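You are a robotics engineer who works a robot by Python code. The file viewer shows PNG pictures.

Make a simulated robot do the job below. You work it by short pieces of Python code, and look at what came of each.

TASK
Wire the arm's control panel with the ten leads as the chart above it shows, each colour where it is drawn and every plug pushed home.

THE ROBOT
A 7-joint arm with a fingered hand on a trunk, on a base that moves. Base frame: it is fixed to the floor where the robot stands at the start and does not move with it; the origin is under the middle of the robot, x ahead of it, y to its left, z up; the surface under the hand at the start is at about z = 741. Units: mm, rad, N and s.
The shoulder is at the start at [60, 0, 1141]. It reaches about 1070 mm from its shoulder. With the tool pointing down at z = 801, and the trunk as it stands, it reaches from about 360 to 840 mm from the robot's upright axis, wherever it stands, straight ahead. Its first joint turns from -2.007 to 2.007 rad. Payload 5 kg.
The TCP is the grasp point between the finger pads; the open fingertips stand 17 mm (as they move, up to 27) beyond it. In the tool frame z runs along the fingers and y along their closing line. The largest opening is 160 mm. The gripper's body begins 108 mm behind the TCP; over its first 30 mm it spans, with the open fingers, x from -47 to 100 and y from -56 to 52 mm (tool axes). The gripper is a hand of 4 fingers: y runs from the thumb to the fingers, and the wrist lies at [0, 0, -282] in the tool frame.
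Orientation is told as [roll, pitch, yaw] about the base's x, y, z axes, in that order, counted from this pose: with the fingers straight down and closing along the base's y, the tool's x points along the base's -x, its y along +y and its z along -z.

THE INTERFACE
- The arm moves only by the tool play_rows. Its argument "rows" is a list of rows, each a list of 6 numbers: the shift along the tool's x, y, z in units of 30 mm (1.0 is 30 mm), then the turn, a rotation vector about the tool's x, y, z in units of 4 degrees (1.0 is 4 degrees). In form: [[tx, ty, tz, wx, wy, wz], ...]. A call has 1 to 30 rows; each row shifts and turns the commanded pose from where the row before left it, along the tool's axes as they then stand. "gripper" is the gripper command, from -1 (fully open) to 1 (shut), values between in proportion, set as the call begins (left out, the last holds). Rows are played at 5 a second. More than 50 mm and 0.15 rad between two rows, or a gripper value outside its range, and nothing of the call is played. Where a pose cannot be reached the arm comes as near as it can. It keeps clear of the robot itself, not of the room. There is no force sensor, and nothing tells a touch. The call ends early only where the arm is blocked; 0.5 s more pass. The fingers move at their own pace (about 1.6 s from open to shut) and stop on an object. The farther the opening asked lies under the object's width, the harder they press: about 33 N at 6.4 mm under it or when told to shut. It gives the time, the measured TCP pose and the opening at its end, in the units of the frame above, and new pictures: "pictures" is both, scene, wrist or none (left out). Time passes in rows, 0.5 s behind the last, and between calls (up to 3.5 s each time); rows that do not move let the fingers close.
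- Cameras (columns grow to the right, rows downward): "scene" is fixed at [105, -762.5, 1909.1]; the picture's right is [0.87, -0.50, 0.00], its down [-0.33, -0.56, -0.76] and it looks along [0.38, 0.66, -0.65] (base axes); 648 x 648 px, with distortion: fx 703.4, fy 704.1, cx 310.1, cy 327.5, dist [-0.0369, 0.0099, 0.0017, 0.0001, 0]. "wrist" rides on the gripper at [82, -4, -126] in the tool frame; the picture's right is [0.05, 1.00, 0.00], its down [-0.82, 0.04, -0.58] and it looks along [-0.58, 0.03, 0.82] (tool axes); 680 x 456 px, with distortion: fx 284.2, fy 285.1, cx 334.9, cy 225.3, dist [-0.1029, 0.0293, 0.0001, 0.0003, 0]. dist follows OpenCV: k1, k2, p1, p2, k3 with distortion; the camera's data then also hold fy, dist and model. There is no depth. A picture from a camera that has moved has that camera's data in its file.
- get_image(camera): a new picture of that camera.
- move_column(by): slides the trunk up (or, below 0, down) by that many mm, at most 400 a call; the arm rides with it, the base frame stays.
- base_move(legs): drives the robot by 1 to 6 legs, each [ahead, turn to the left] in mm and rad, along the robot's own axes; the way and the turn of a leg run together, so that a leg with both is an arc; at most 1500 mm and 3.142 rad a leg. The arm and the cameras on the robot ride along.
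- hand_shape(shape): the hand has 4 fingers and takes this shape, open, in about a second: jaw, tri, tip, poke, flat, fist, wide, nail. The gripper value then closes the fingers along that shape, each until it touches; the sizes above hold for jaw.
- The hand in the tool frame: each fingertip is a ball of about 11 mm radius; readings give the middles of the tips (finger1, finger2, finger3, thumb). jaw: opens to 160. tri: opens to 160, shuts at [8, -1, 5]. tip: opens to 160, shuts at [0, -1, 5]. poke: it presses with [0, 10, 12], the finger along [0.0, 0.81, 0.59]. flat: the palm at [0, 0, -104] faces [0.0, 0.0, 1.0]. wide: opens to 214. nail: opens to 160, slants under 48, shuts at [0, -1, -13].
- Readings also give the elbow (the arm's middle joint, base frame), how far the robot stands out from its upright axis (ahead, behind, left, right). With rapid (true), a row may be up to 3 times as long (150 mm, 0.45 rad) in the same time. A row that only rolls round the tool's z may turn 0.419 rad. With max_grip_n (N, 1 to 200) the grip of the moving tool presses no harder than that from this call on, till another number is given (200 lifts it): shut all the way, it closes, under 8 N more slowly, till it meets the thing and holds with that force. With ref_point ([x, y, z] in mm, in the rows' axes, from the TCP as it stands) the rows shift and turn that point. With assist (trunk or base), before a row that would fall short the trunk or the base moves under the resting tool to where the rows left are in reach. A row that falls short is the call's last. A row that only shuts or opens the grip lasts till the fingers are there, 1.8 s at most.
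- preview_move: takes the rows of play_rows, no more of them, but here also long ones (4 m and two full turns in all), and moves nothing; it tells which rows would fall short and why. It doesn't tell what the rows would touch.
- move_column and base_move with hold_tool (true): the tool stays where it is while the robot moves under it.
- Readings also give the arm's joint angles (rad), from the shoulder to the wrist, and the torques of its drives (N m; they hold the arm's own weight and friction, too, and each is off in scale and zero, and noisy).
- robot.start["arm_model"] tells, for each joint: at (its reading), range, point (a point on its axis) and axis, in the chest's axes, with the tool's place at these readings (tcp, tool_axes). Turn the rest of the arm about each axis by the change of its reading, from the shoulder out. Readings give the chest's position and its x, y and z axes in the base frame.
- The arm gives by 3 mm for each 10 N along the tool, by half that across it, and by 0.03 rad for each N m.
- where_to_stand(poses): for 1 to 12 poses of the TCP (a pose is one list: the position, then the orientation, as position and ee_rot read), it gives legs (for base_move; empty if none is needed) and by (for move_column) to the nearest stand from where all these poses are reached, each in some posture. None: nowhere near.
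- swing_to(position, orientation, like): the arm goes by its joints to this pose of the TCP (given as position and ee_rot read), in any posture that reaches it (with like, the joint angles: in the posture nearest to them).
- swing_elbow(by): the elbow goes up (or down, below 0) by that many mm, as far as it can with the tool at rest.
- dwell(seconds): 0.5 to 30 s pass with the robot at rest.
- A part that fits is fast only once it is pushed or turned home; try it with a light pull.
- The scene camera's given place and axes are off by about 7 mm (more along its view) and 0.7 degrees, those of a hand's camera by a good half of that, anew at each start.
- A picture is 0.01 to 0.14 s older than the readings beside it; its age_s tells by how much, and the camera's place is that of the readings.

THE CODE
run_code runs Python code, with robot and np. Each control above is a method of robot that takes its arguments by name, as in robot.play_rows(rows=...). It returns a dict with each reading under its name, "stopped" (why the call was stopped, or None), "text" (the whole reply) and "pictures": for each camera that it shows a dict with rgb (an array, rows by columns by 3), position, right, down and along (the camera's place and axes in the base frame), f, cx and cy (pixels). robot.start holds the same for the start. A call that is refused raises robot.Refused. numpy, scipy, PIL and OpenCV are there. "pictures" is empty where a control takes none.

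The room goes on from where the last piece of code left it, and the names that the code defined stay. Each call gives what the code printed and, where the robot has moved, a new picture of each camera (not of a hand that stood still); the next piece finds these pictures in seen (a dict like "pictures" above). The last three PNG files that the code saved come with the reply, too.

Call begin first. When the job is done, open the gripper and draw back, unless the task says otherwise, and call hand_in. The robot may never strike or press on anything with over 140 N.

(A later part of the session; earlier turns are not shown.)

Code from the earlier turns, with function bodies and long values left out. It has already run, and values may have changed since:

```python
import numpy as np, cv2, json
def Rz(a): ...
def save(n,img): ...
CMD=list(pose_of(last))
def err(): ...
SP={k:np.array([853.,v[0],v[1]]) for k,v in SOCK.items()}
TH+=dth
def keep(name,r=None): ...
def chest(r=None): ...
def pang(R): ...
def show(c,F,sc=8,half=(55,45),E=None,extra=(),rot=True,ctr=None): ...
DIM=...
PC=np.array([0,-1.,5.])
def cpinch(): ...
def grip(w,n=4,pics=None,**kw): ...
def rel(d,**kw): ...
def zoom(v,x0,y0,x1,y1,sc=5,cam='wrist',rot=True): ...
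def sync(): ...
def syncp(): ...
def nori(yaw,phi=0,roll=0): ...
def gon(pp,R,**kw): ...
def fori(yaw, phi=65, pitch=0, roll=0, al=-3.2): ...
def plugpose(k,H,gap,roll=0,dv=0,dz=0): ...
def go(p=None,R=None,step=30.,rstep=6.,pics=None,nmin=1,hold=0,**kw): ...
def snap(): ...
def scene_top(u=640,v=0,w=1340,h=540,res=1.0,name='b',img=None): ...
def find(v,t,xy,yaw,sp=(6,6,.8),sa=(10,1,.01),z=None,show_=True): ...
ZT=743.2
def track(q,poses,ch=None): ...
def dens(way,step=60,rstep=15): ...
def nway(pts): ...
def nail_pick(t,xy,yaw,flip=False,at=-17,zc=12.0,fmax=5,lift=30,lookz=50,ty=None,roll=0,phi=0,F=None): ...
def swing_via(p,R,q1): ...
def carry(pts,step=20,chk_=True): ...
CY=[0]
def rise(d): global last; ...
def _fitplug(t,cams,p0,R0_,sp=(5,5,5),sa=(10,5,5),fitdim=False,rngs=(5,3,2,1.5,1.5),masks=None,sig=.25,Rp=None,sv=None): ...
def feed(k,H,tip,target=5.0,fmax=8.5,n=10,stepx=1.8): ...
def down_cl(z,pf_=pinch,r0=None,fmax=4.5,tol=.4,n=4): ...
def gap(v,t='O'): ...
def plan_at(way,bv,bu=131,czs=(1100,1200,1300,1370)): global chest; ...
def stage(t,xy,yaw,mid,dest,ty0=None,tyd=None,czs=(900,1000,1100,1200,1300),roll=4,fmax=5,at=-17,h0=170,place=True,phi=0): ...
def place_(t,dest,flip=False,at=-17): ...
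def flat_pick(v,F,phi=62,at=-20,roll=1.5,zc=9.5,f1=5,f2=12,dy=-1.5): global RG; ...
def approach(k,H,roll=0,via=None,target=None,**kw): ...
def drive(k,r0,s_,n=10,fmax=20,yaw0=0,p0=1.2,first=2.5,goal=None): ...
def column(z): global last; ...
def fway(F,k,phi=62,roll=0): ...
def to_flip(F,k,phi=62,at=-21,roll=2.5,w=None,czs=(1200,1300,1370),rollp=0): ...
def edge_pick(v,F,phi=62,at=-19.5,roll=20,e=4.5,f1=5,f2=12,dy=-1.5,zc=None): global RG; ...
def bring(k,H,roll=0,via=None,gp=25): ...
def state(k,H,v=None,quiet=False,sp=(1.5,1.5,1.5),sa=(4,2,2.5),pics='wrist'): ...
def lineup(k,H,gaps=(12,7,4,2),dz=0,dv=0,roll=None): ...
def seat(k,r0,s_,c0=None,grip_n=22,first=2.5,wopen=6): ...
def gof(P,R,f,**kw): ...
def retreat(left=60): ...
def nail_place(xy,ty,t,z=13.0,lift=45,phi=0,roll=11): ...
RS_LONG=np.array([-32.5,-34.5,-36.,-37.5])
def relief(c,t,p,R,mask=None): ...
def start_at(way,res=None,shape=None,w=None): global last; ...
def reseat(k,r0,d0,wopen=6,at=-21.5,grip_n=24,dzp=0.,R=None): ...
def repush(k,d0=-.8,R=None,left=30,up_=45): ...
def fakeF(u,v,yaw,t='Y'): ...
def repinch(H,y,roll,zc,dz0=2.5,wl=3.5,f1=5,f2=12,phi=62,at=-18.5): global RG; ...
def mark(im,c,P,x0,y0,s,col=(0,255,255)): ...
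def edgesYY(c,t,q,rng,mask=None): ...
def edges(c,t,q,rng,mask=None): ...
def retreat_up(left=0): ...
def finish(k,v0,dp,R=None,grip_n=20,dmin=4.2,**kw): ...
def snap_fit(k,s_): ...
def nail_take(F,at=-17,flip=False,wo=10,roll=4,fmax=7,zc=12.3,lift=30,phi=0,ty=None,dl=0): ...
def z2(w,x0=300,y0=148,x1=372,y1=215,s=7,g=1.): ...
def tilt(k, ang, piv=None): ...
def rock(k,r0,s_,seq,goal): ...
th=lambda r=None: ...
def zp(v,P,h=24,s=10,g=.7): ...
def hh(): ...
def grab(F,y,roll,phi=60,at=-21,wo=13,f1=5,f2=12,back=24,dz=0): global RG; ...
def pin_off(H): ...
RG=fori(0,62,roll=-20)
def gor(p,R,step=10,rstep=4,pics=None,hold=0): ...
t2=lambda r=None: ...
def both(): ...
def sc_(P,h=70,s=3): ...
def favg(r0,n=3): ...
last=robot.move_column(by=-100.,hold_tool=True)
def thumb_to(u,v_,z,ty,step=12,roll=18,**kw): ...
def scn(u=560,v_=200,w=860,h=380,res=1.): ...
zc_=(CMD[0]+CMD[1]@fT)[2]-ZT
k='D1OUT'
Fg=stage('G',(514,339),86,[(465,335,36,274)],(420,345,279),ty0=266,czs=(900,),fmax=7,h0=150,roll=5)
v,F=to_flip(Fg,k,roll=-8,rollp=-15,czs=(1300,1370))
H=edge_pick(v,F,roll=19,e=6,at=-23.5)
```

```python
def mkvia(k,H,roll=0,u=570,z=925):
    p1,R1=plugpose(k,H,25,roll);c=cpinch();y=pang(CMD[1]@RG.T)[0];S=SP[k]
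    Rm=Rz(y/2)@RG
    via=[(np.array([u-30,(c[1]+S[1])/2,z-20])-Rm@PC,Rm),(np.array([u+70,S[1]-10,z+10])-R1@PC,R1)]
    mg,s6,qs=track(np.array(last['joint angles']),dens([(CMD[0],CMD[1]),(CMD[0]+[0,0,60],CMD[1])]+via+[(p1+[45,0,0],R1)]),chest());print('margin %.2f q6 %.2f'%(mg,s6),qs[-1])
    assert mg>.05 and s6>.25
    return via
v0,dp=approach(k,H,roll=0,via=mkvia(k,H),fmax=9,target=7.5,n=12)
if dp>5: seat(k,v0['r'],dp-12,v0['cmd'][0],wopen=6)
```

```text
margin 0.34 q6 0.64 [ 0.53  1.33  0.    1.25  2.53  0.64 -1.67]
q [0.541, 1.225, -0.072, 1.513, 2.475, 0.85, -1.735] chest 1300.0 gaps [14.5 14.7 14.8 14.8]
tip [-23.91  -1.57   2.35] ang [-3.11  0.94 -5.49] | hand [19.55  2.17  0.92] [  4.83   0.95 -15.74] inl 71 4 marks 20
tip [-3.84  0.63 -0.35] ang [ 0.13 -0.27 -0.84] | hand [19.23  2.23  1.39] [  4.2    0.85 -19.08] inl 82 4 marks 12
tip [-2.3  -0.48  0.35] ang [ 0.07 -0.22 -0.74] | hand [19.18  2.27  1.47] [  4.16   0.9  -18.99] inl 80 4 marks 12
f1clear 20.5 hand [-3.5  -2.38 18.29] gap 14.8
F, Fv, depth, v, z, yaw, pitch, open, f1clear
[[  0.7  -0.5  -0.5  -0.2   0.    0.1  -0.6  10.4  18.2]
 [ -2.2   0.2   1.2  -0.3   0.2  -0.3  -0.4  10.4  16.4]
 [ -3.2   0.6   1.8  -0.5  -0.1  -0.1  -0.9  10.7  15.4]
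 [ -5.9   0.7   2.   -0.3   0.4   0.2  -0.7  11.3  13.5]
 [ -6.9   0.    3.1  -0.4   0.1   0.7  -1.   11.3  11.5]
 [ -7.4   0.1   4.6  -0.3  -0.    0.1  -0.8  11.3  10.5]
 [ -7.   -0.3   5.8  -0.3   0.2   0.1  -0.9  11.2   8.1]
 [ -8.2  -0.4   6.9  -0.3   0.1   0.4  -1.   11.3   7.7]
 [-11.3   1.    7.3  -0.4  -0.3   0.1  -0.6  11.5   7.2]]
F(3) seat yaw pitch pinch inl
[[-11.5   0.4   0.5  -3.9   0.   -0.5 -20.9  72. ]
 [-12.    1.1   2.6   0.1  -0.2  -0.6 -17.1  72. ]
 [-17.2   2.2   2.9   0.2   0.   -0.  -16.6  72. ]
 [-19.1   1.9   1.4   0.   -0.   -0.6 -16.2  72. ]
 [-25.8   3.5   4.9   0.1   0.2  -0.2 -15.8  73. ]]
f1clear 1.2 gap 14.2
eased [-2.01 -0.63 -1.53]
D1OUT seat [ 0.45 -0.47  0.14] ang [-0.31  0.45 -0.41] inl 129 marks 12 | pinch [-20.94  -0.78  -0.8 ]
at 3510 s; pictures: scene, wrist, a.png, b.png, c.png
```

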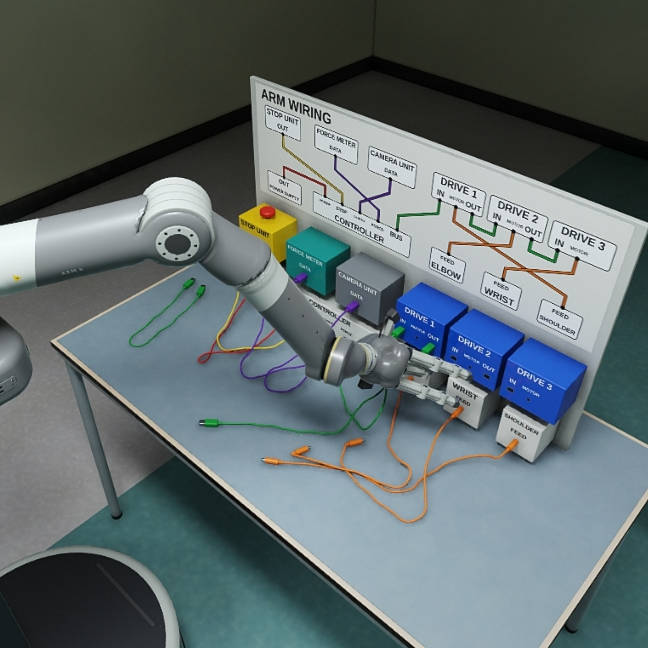

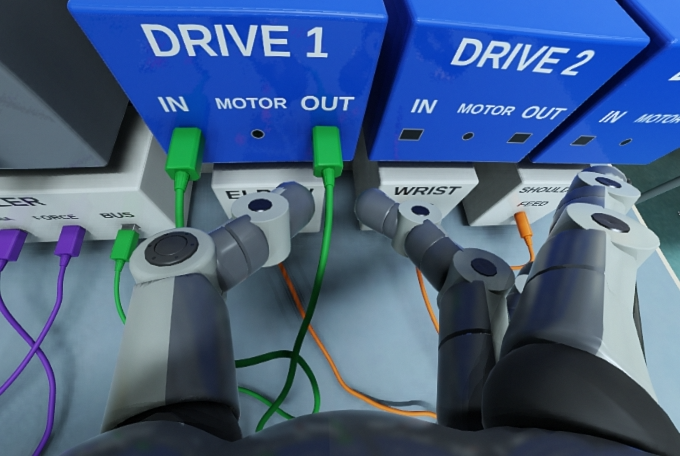

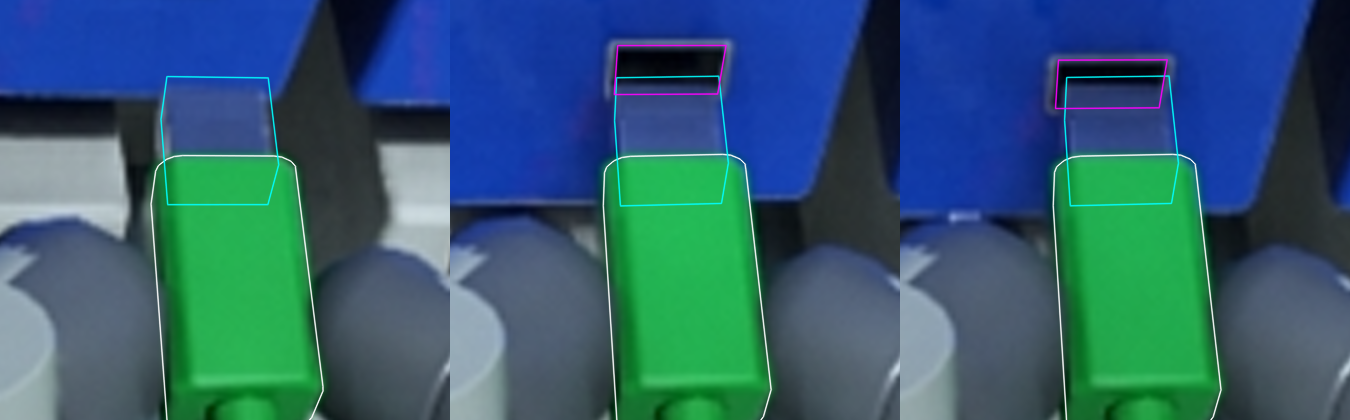

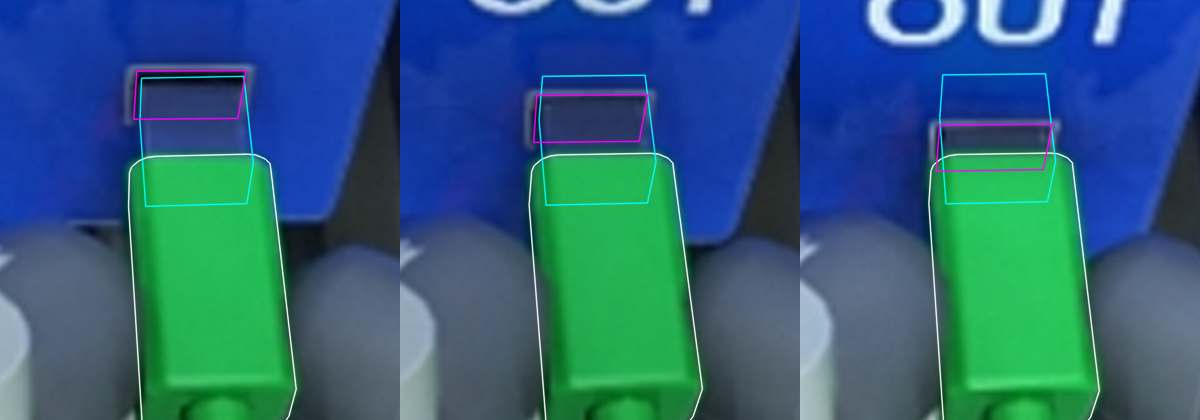

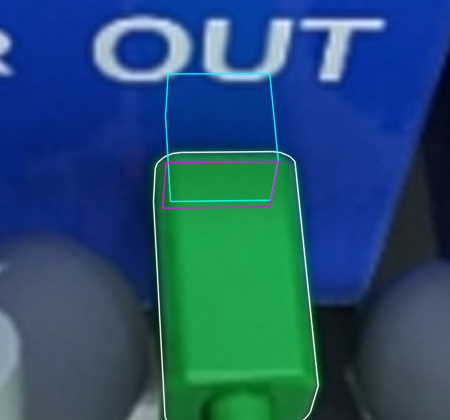

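```python
retreat_up();go(np.array([660,150,1010.]),fori(0,40),step=25)
scene_top(640,-100,900,500,1.5,'b')
for bv in (196,50,-100):
    for vv,kk in ((-20,'D2IN'),(-150,'D3IN'),(-260,'D3IN')):
        w1=nway([(470,vv-60,100,290),(419,vv,32,280)])
        a=plan_at(w1,bv,20,czs=(900,))
        b=plan_at(fway(fakeF(419,vv,100),kk,62,-10),bv,20,czs=(1300,1370))
        print(bv,vv,a[:1],b)
```

```text
196 -20 [(900, 0.38)] [(1300, 0.79), (1300, 0.73)]
196 -150 [(900, 0.62)] []
196 -260 [(900, 0.8)] []
50 -20 [(900, 0.22)] [(1300, 0.68), (1370, 0.8)]
50 -150 [(900, 0.35)] [(1300, 0.75), (1300, 0.76)]
50 -260 [(900, 0.55)] [(1300, 0.34), (1300, 0.34)]
-100 -20 [(900, 0.23)] [(1300, 0.44), (1370, 0.57)]
-100 -150 [(900, 0.21)] [(1300, 0.65), (1370, 0.77)]
-100 -260 [(900, 0.3)] [(1300, 0.68), (1370, 0.8)]
at 3517 s; pictures: scene, wrist, b.png
```

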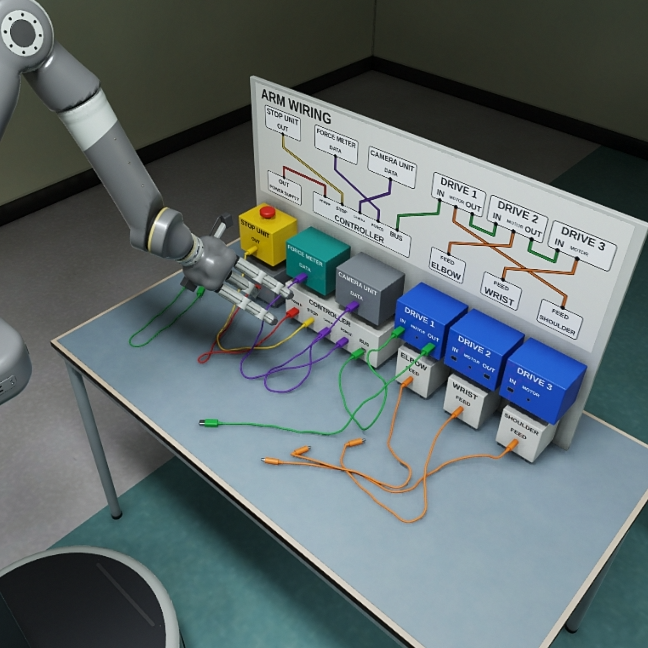

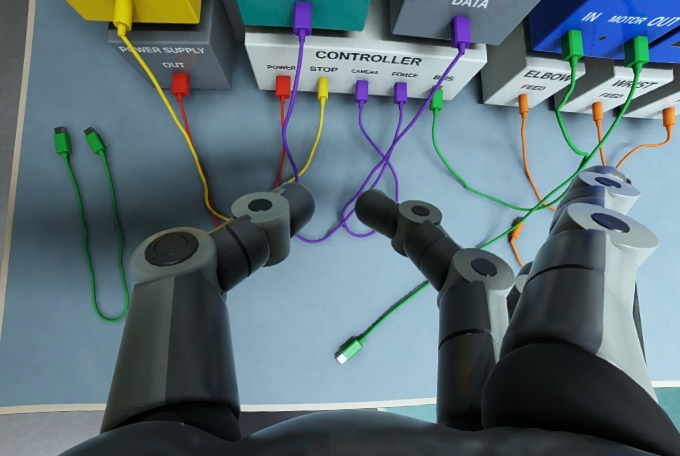

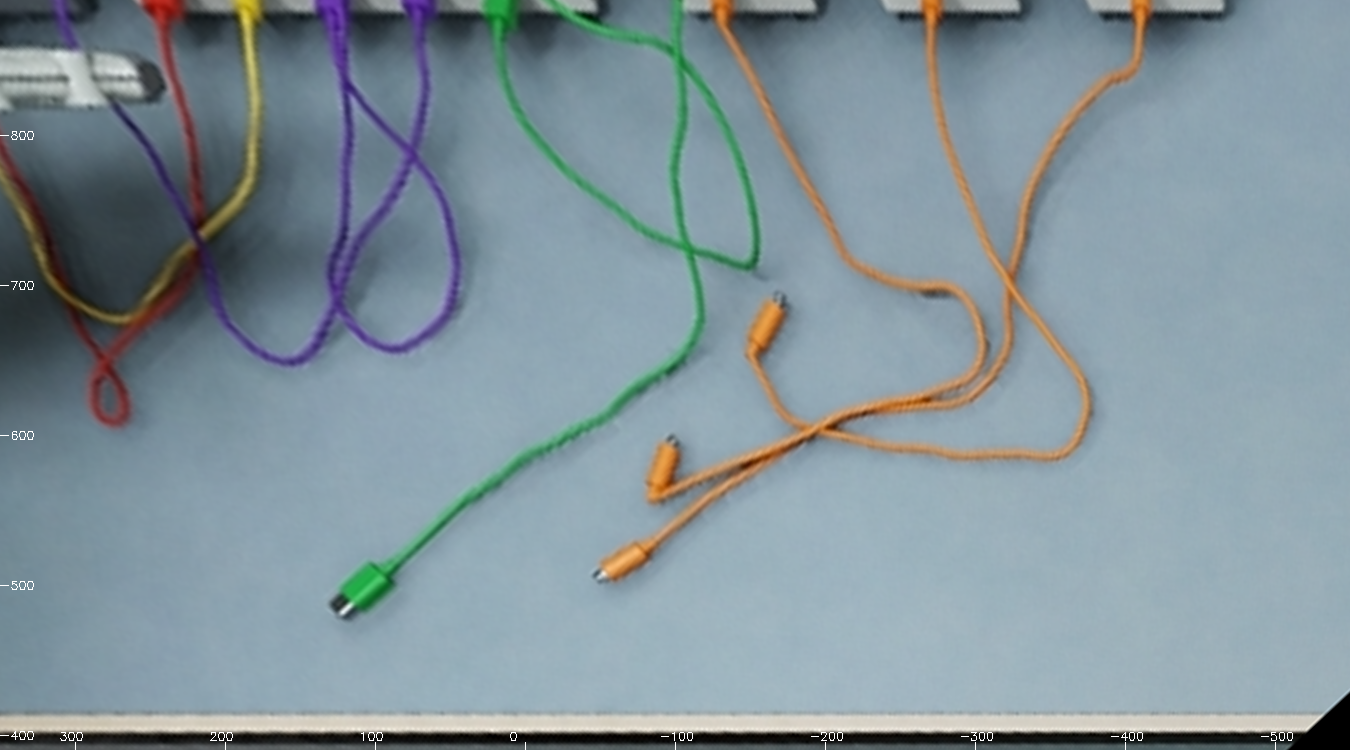

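```python
k='D2IN';RS=RS_LONG
Fg=stage('G',(490,115),133,[(500,60,90,308),(505,-130,130,300),(490,-235,110,295),(445,-215,60,290),(425,-185,36,288)],(419,-160,287),ty0=313,czs=(900,),fmax=7,h0=150,roll=5)
scene_top(640,-150,600,500,1.6,'c')
```

```text
plan cz 900 margin 0.36 q6min 0.93 [ 0.21  0.04 -0.    1.94 -0.39  1.36 -1.35] [ 0.8   0.32  0.    1.92 -0.29  1.06 -1.39]
plan cz 900 margin -0.03 q6min 0.93 [ 0.21  0.04 -0.    1.94 -2.76 -1.36  2.56] [ 0.8   0.32  0.    1.92 -2.86 -1.06  2.32]
swing [0.077, 0.056, -0.131, 1.96, -0.372, 1.326, -1.34] chest 909.6
G p [489.23 114.94 749.26] ang [130.72   0.23   0.  ] dim [28.  15.7 12.1  2.8] n 105 105 mad 0.17 sd [0.21 0.24 0.51 0.18 0.93 0.01]
down 12.8 [-0.71 -0.11  3.06] tips [21.84 13.67 19.38 11.53]
shut 10.1
up 10.1
margin 0.46 q6 0.99
carried [0.471, 0.346, -0.38, 1.936, -0.117, 1.035, -1.517] 10.0
G p [ 407.4  -140.33  749.2 ] ang [123.09   0.04  -0.  ] dim [28.  15.7 12.1  2.8] n 21 13 mad 0.41 sd [0.32 0.48 0.79 0.85 1.   0.01]
e0 12.7
at 3558 s; pictures: scene, wrist, a.png, b.png, c.png
```

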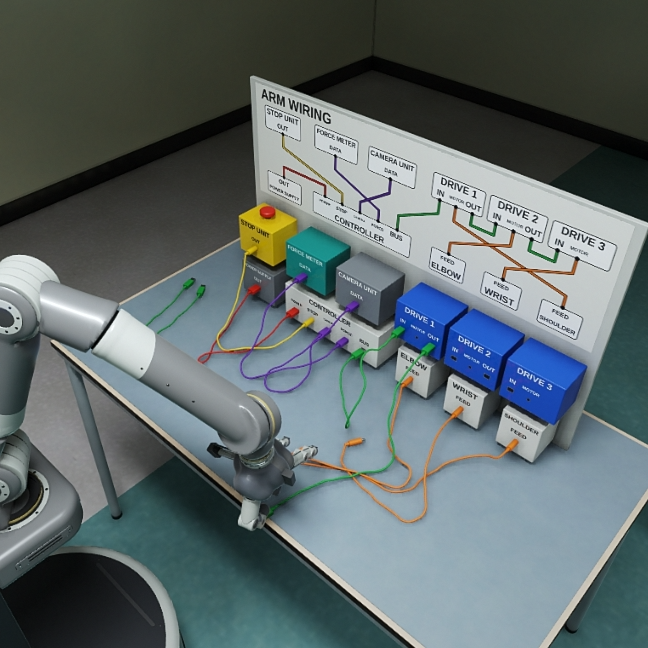

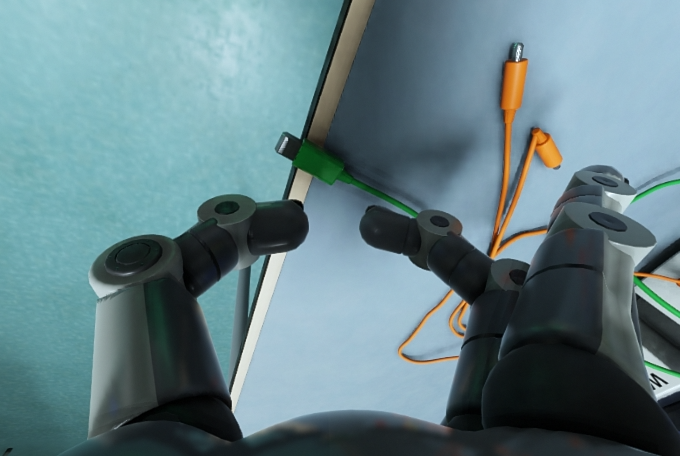

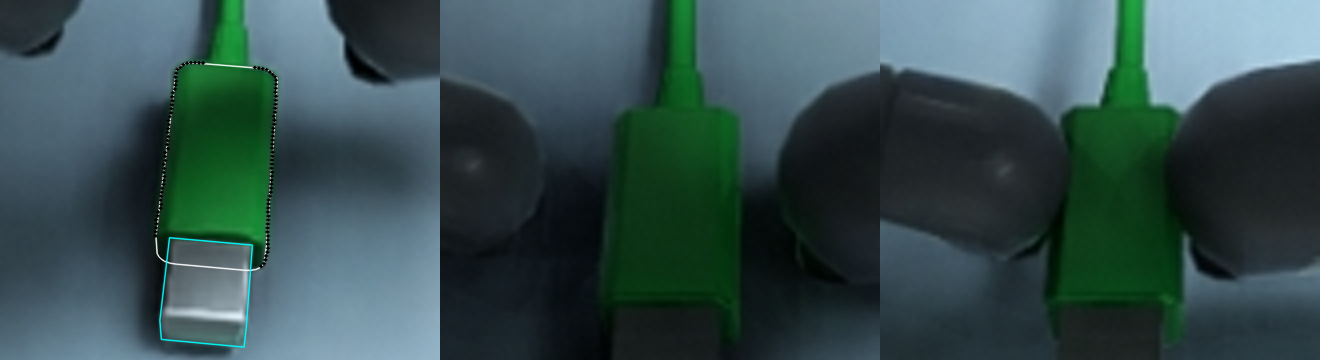

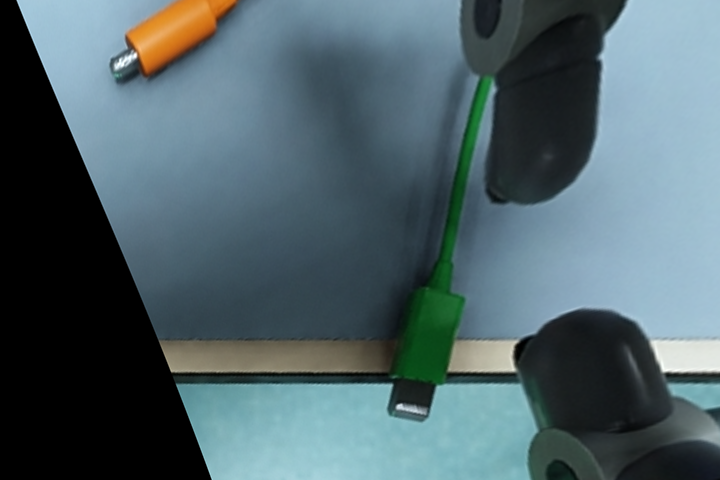

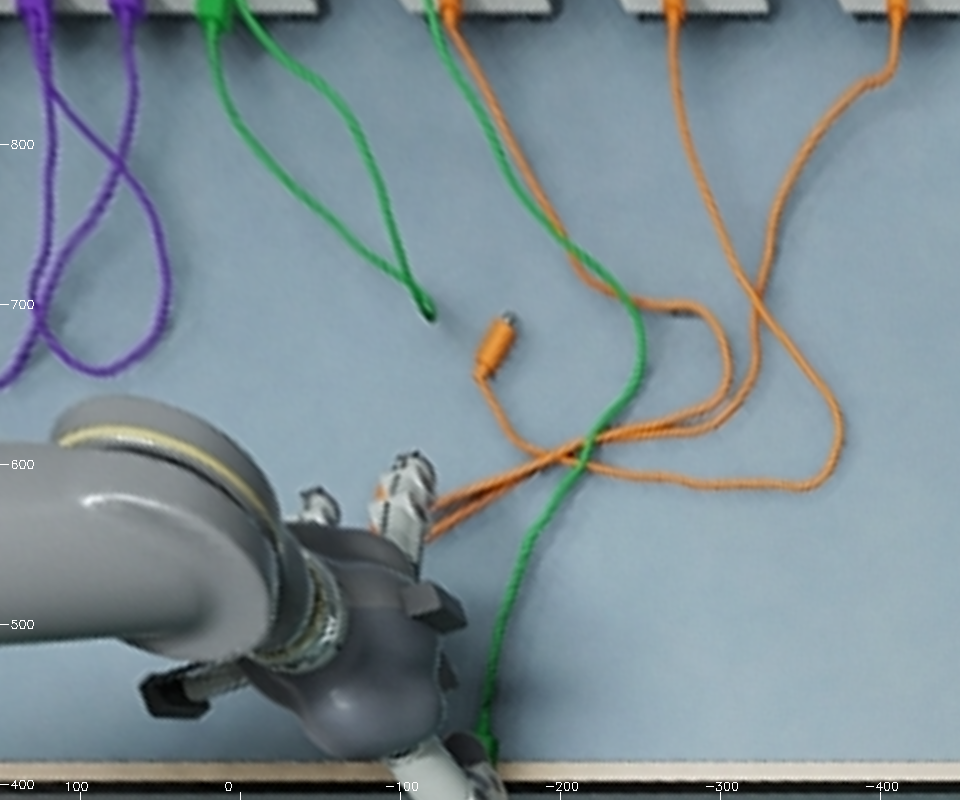

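```python
syncp();gon([470,-100,ZT+150],nori(280),step=18)
grip(40,2,max_grip_n=200);fT=np.array(last['fingertips'])[3]
way=nway([(470,-100,150,280),(520,200,160,220),(555,440,110,135)]);mg,s6,qs=track(np.array(last['joint angles']),dens(way),chest());print(mg,s6)
for p,R in way[1:]: go(p,R,step=22)
thumb_to(562,448,60,125,step=15);thumb_to(562,448,22,125,step=8,hold=2);r0=last
z,f=down_cl(12.6,pf_=th,r0=r0,fmax=1.5);print(z,f)
zc_=(CMD[0]+CMD[1]@fT)[2]-ZT;print('cmd z',zc_)
ims=[]
for u,v_,ty,dz in [(490,420,130,0),(462,360,160,.4),(460,260,178,.9),(464,130,180,1.2),(468,0,180,1.2)]:
    thumb_to(u,v_,zc_+dz,ty,step=10,hold=1);print(np.round(th()-[0,0,ZT],1),err()[0])
    if v_==260: ims.append(scn(620,250,800,480,1.))
rel([0,8,3],step=4);rel([0,0,90],step=14)
gon([520,-150,ZT+220],nori(200),step=20)
ims.append(scn(620,250,800,480,1.));save('b',np.vstack(ims))
```

```text
0.37008626489611735 1.3028859731125262
14.16273374303978 [0.33 0.17 3.63]
cmd z 13.973890659792346
[490.7 421.6  13.2] [ 1.77  2.23 -1.32]
[463.3 360.7  14.4] [ 2.1   1.72 -0.52]
[461.  258.4  14.7] [ 1.18 -0.79 -2.32]
[464.2 132.3  14.8] [0.85 1.53 1.08]
[467.5   0.1  15.5] [-0.56  1.26  0.28]
at 3592 s; pictures: scene, wrist, b.png
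```

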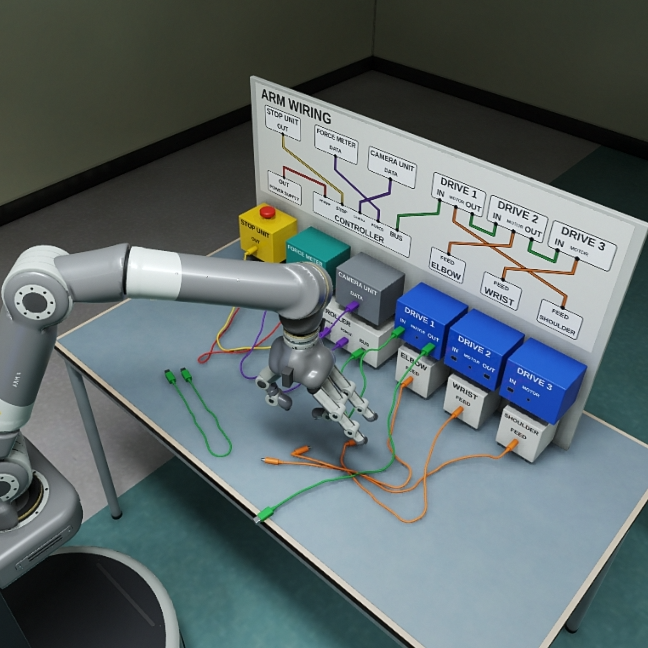

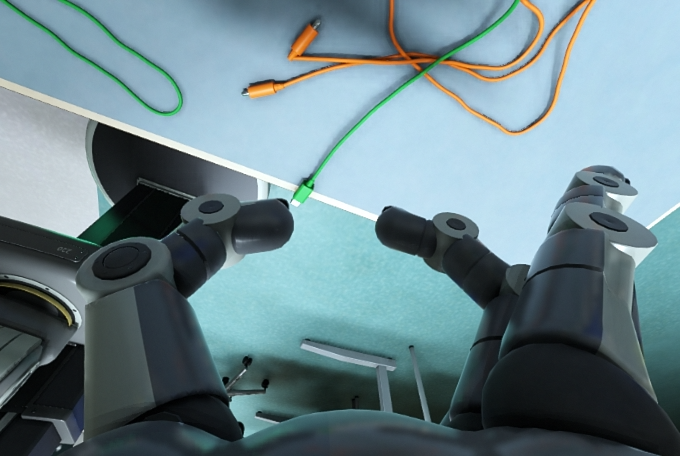

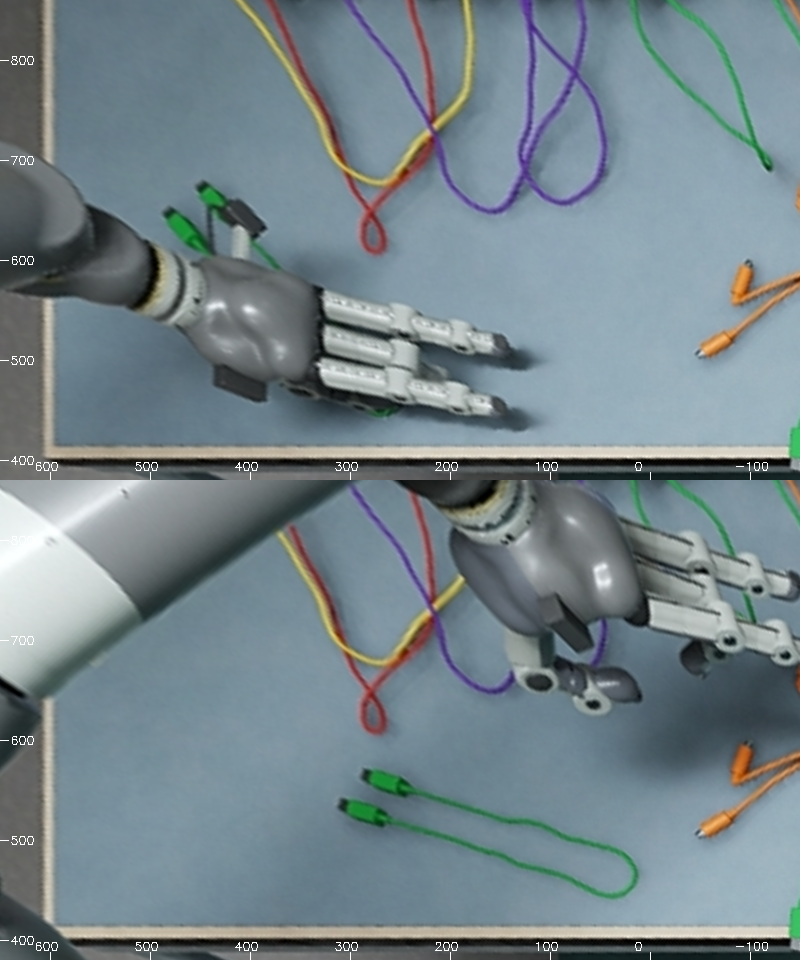

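```python
grip(DIM['G'][1]+12,2,max_grip_n=200)
gon([430,-152,ZT+110],nori(170),step=18);gon([422,-154,ZT+55],nori(170),step=12,hold=1);v=snap()
F=find(v,'G',(402,-150),170,sa=(14,6,6),sp=(8,8,2));save('b',show(v['cam'],F,4,(70,60),E=F['E'][0]))
```

```text
G p [ 400.49 -148.25  745.3 ] ang [168.49  -7.87  -2.12] dim [28.  15.7 12.1  2.8] n 120 120 mad 0.15 sd [0.42 0.12 0.55 0.22 1.37 1.29]
at 3597 s; pictures: scene, wrist, b.png
```

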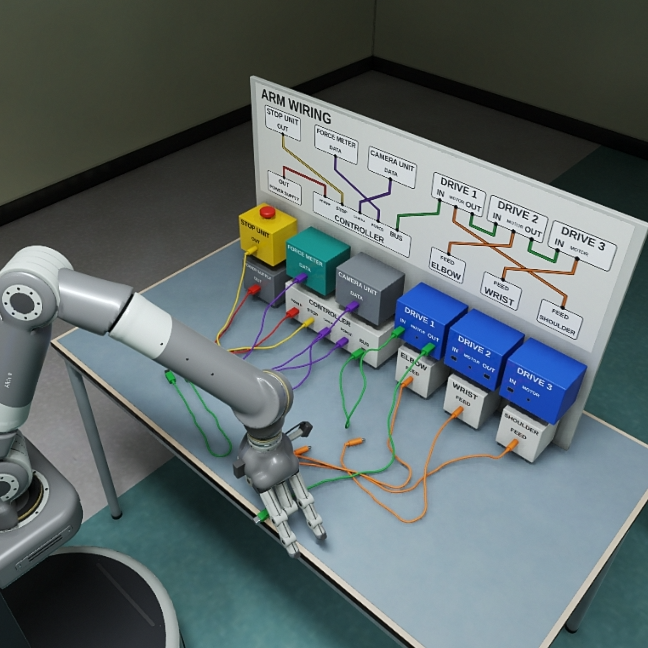

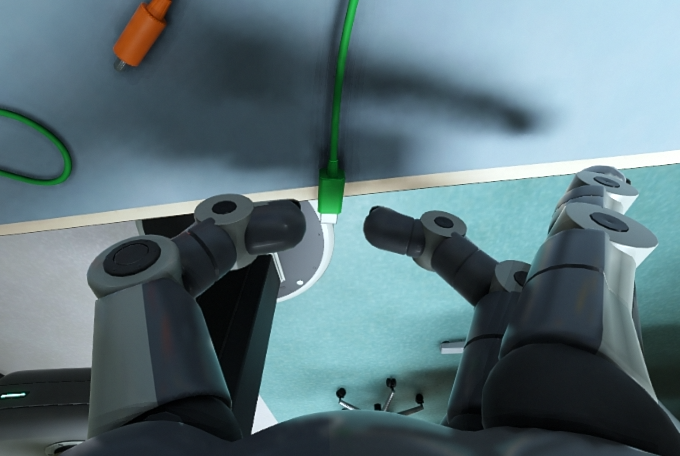

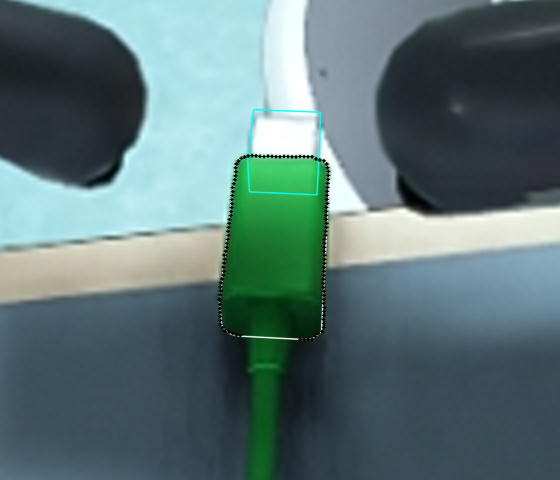

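```python
F=find(v,'G',(402,-150),168.5,sa=(10,4,.01))
nail_take(F,at=-17.5,flip=False,wo=10,lift=25,roll=4);CY[0]=168.5
def tailpic(): 
    go(pics='wrist',hold=1);w=keep('x');return zoom(w,235,60,435,280,2,rot=False)
ims=[tailpic()]
for P in [(445,-270,42,140),(440,-370,42,110),(435,-400,42,75)]:
    carry([None,P],step=12);ims.append(tailpic())
save('b',np.hstack(ims));scene_top(640,-280,600,500,1.6,'c')
```

```text
G p [ 401.16 -148.51  746.56] ang [168.74  -7.64  -0.  ] dim [28.  15.7 12.1  2.8] n 122 120 mad 0.21 sd [0.36 0.1  0.46 0.2  1.37 0.01]
down 12.7 [-0.11 -0.52 -0.66] tips [22.12 14.25 24.59 12.33]
shut 10.3
up 10.3
margin 0.63 q6 1.04
carried [0.476, 0.611, -0.592, 1.573, 0.019, 1.255, 0.754] 10.3
margin 0.86 q6 1.22
carried [0.613, 0.841, -0.684, 1.223, 0.086, 1.48, 1.068] 10.9
margin 0.93 q6 1.40
carried [0.62, 0.944, -0.82, 1.107, 0.178, 1.59, 1.566] 10.6
at 3614 s; pictures: scene, wrist, a.png, b.png, c.png
```

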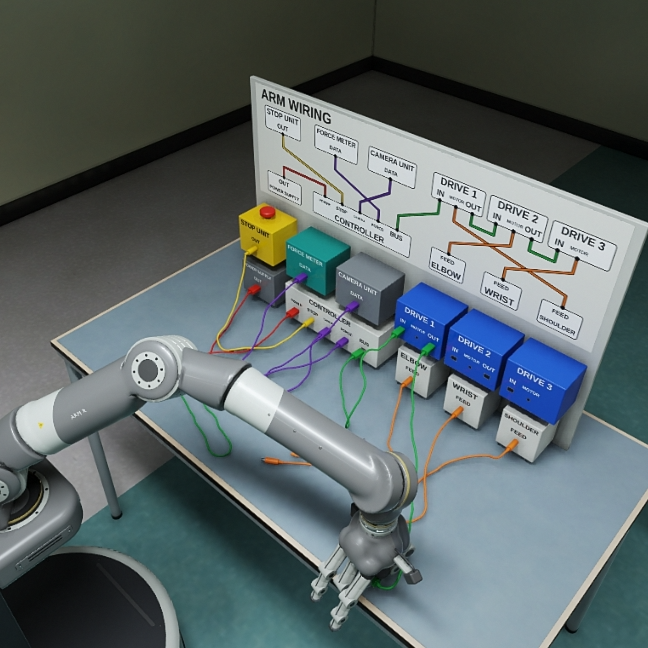

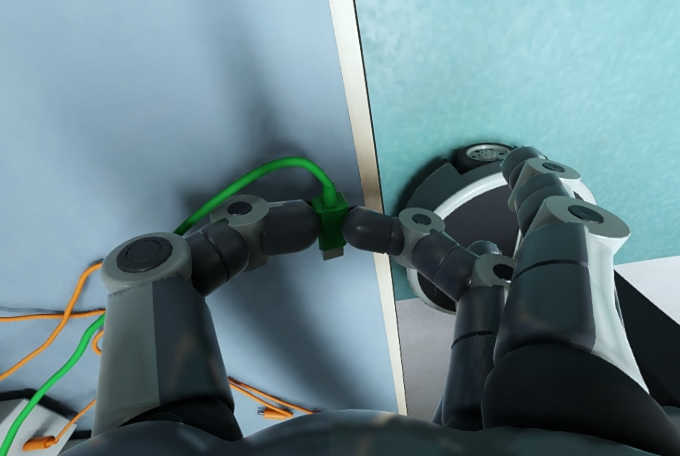

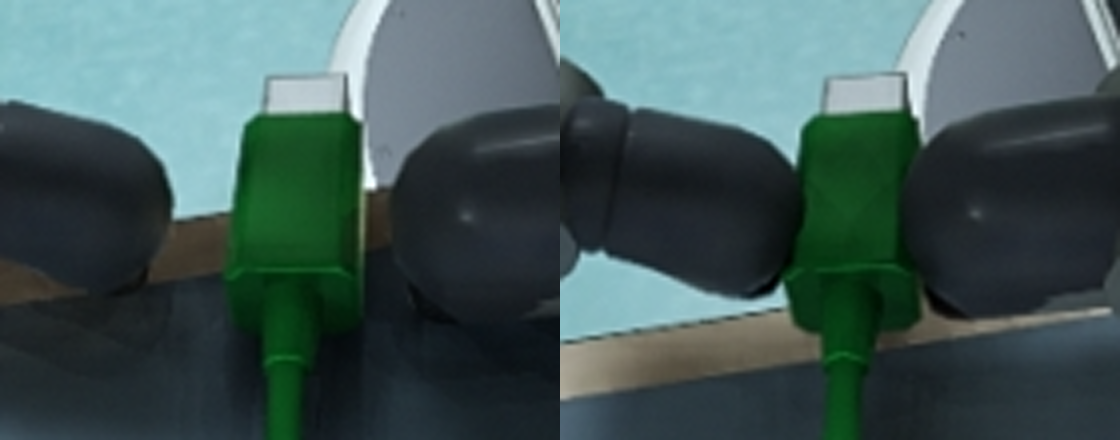

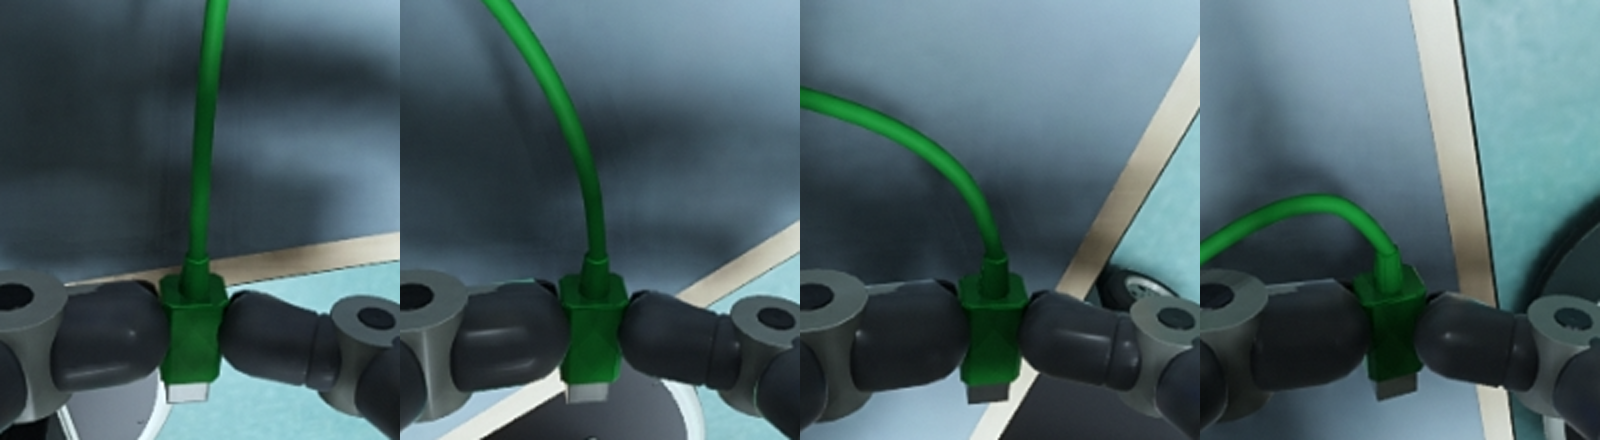

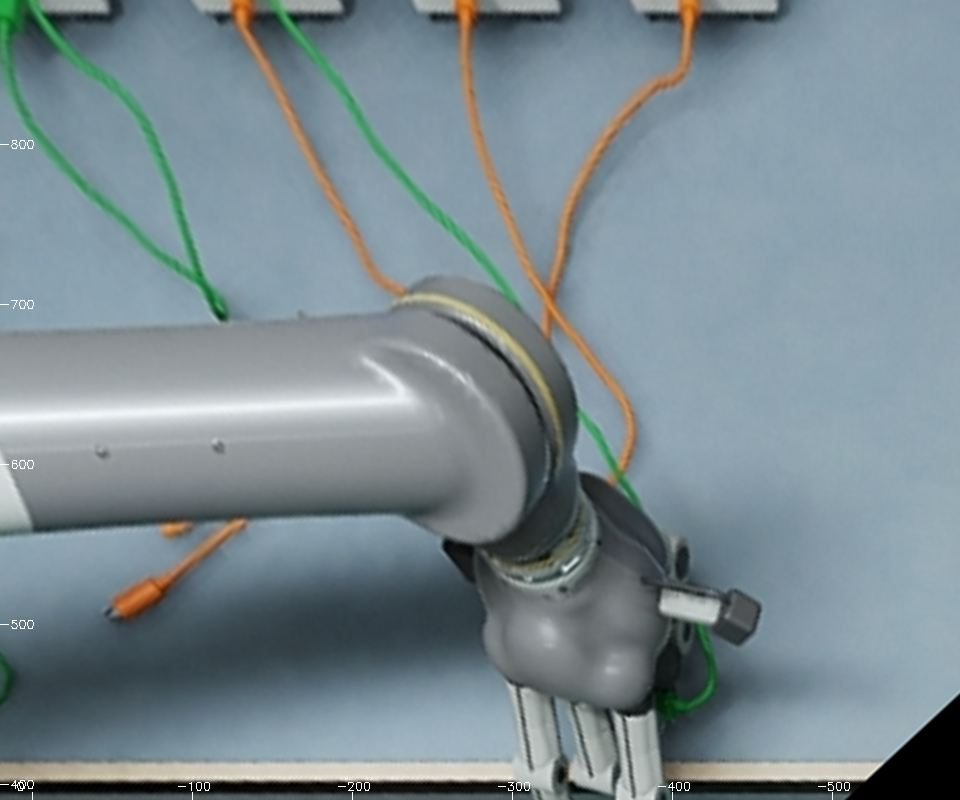

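```python
ims=[]
for P in [(440,-300,40,70),(432,-200,36,72),(428,-120,30,78)]:
    carry([None,P],step=12);ims.append(tailpic())
Fg=place_('G',(425,-115,80),False,at=-17.5)
save('a',np.hstack(ims));scene_top(640,-180,600,500,1.6,'c')
```

```text
margin 0.80 q6 1.25
carried [0.349, 0.771, -0.904, 1.499, 0.236, 1.393, 1.731] 10.5
margin 0.68 q6 1.09
carried [0.086, 0.606, -0.983, 1.81, 0.239, 1.223, 1.827] 10.5
margin 0.56 q6 1.00
carried [-0.133, 0.476, -1.033, 2.009, 0.209, 1.094, 1.885] 10.5
G p [420.24 -96.87 749.37] ang [105.59   0.    -0.  ] dim [28.  15.7 12.1  2.8] n 123 123 mad 0.14 sd [0.08 0.26 0.43 0.19 0.93 0.01]
e0 20.0
at 3627 s; pictures: scene, wrist, b.png, a.png, c.png
```

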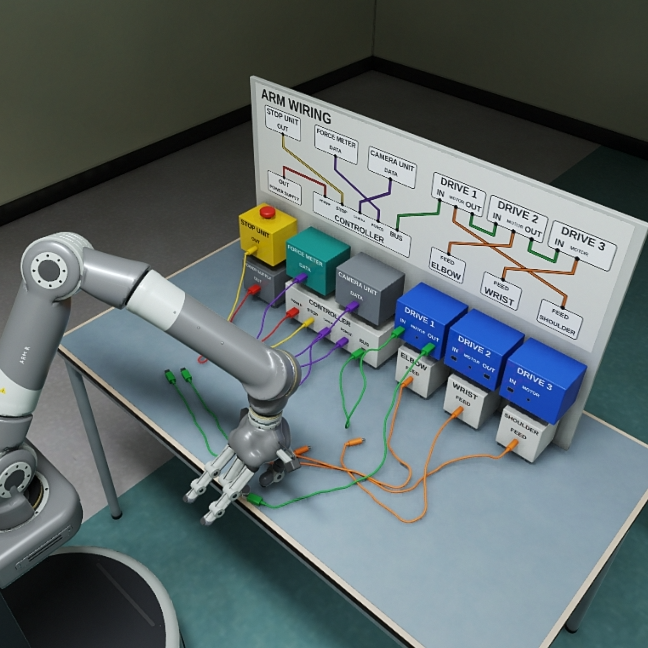

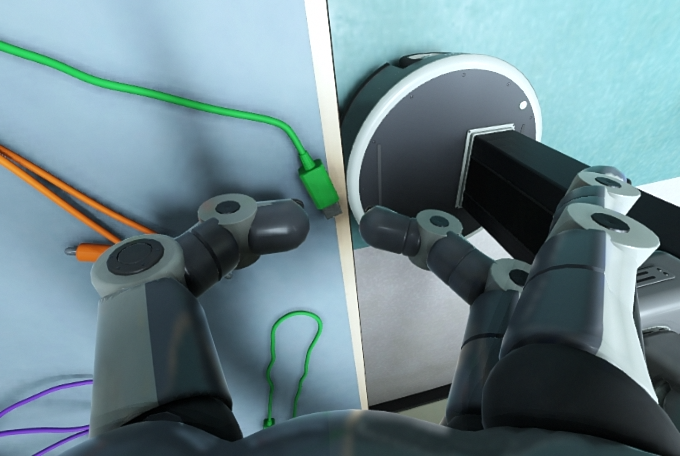

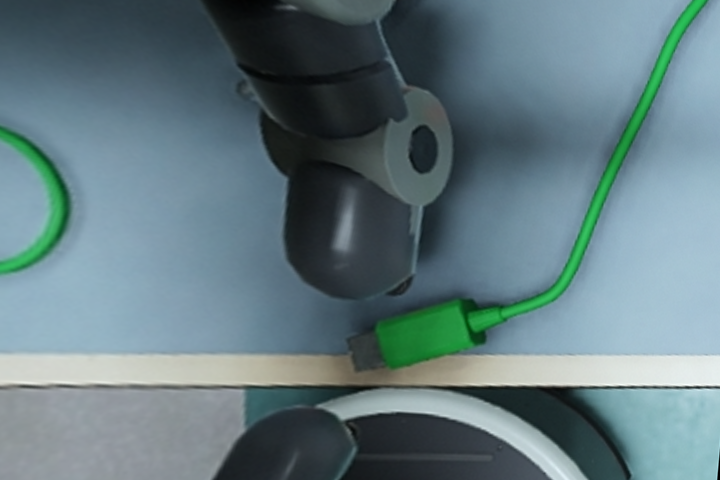

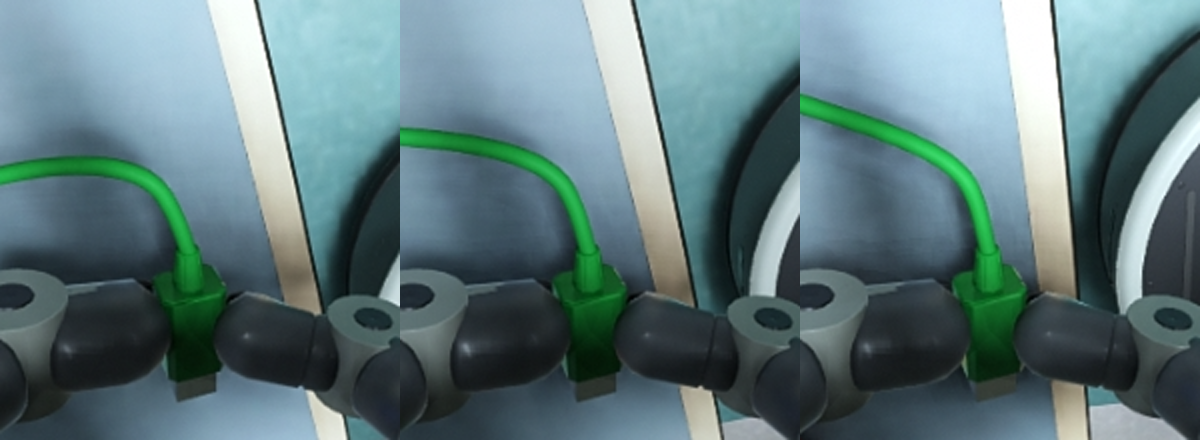

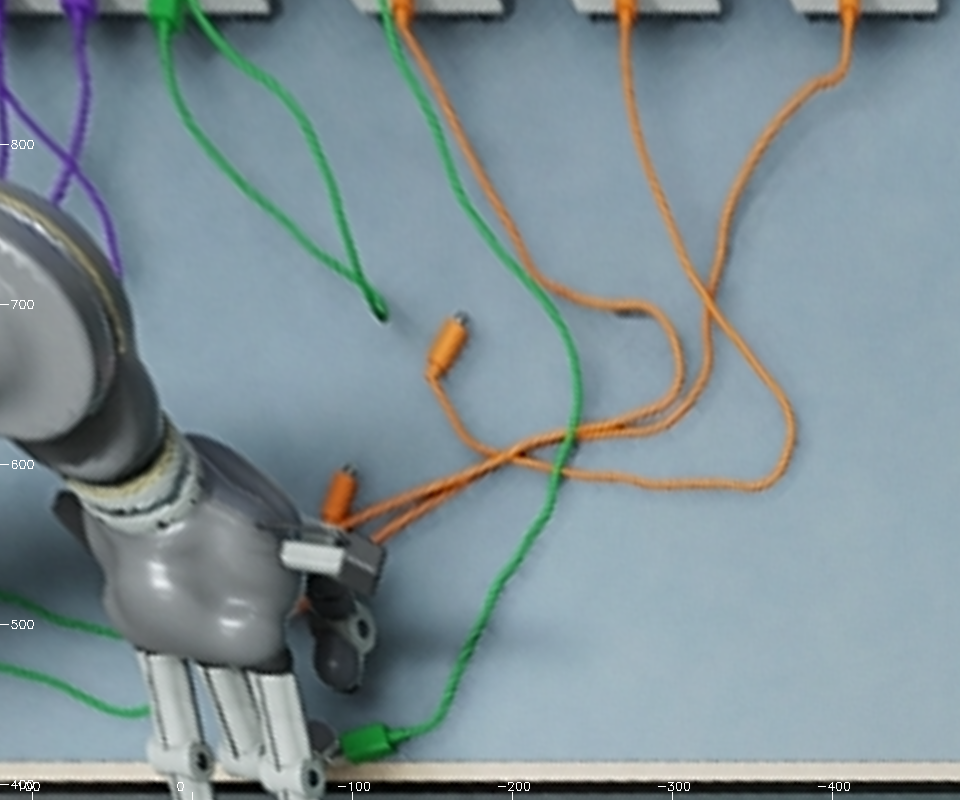

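```python
syncp();rel([30,0,110],step=18);rise(200)
gon([480,120,ZT+380],nori(130),step=25)
print(last['robot x, y, heading'],chest()[0]);h=last['robot x, y, heading'][2]
last=robot.base_move(legs=[[0,float(TH-h-np.pi/2)],[280,0],[0,float(np.pi/2)]]);sync()
print(last['robot x, y, heading'],chest()[0],last['stopped'])
```

```text
chest z 1108.5 pinch h 369 24.0 None
[-32.5, 190.8, 0.287] [  19.39  195.61 1108.6 ]
[44.2, -76.8, 0.282] [  15.86  -83.3  1109.1 ] None
at 3644 s; pictures: scene, wrist
```

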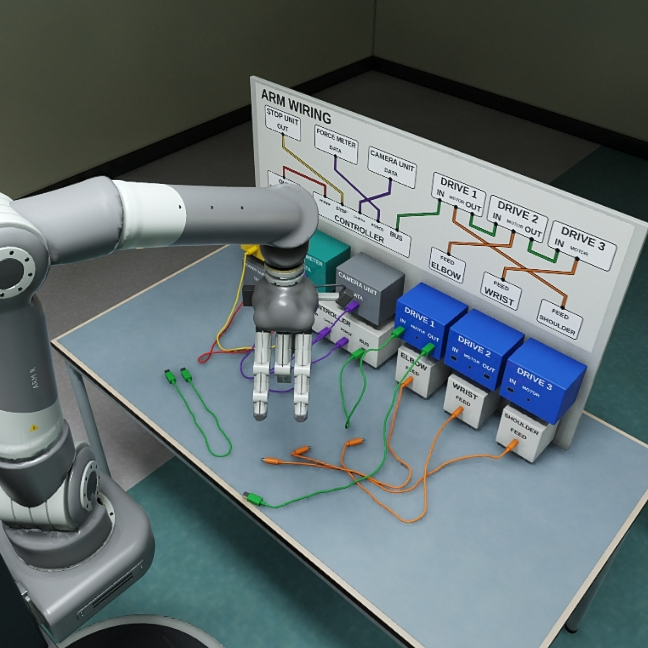

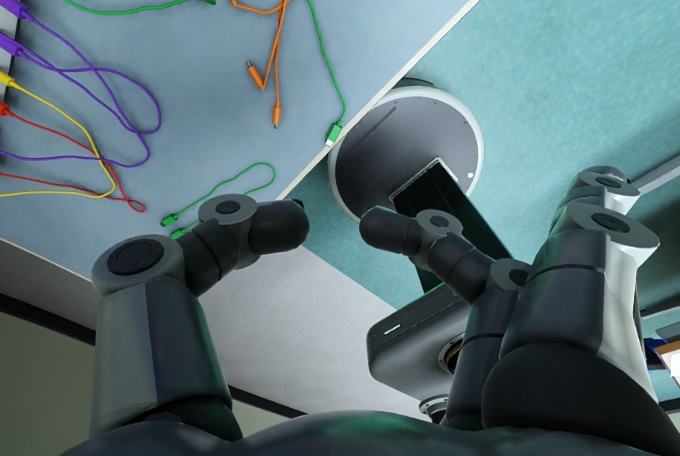

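```python
k='D2IN';RS=RS_LONG
v,F=to_flip(Fg,k,roll=-8,rollp=-15,czs=(1300,1370))
H=edge_pick(v,F,roll=19,e=7,at=-24);print(pin_off(H))
```

```text
plan cz 1300 margin 0.49 q6min 0.92 [ 0.65  1.19 -0.    1.82 -1.94 -1.43  1.77] [ 0.21  1.21 -0.    1.6   0.22 -0.92  1.5 ]
plan cz 1370 margin 0.62 q6min 0.96 [ 0.65  1.36 -0.    1.67 -1.94 -1.4   1.73] [ 0.21  1.38 -0.    1.47  0.23 -0.96  1.51]
swing [0.627, 1.189, -0.026, 1.817, -1.908, -1.452, 1.759] chest 1300.1
G p [421.89 -97.45 748.54] ang [105.29   0.16  -0.  ] dim [28.  15.7 12.1  2.8] n 119 115 mad 0.14 sd [0.08 0.27 0.46 0.26 0.94 0.01]
edge 407.1 e0 21.1 shift -14.7
down 3.5/4.9 [-0.41 -0.03  0.46] [80.95 16.33 31.52 -9.51] off [0.57 1.05]
shut 13.7 3.9 [-1.77  0.14  2.25] gap 15.8
up 12.1 gap 15.6
in hand: front [18.56  6.53  0.38] ang [12.88 -0.28 -8.21] n 70 69 mad 0.17 sd [0.35 0.22 0.39 0.94 1.64 1.93]
[(-8.6, 69), (-10.6, 62), (-12.3, 68), (-8.2, 69), (-10.8, 64), (-12.3, 67)]
[0.   2.14 0.79]
at 3672 s; pictures: scene, wrist, a.png
```

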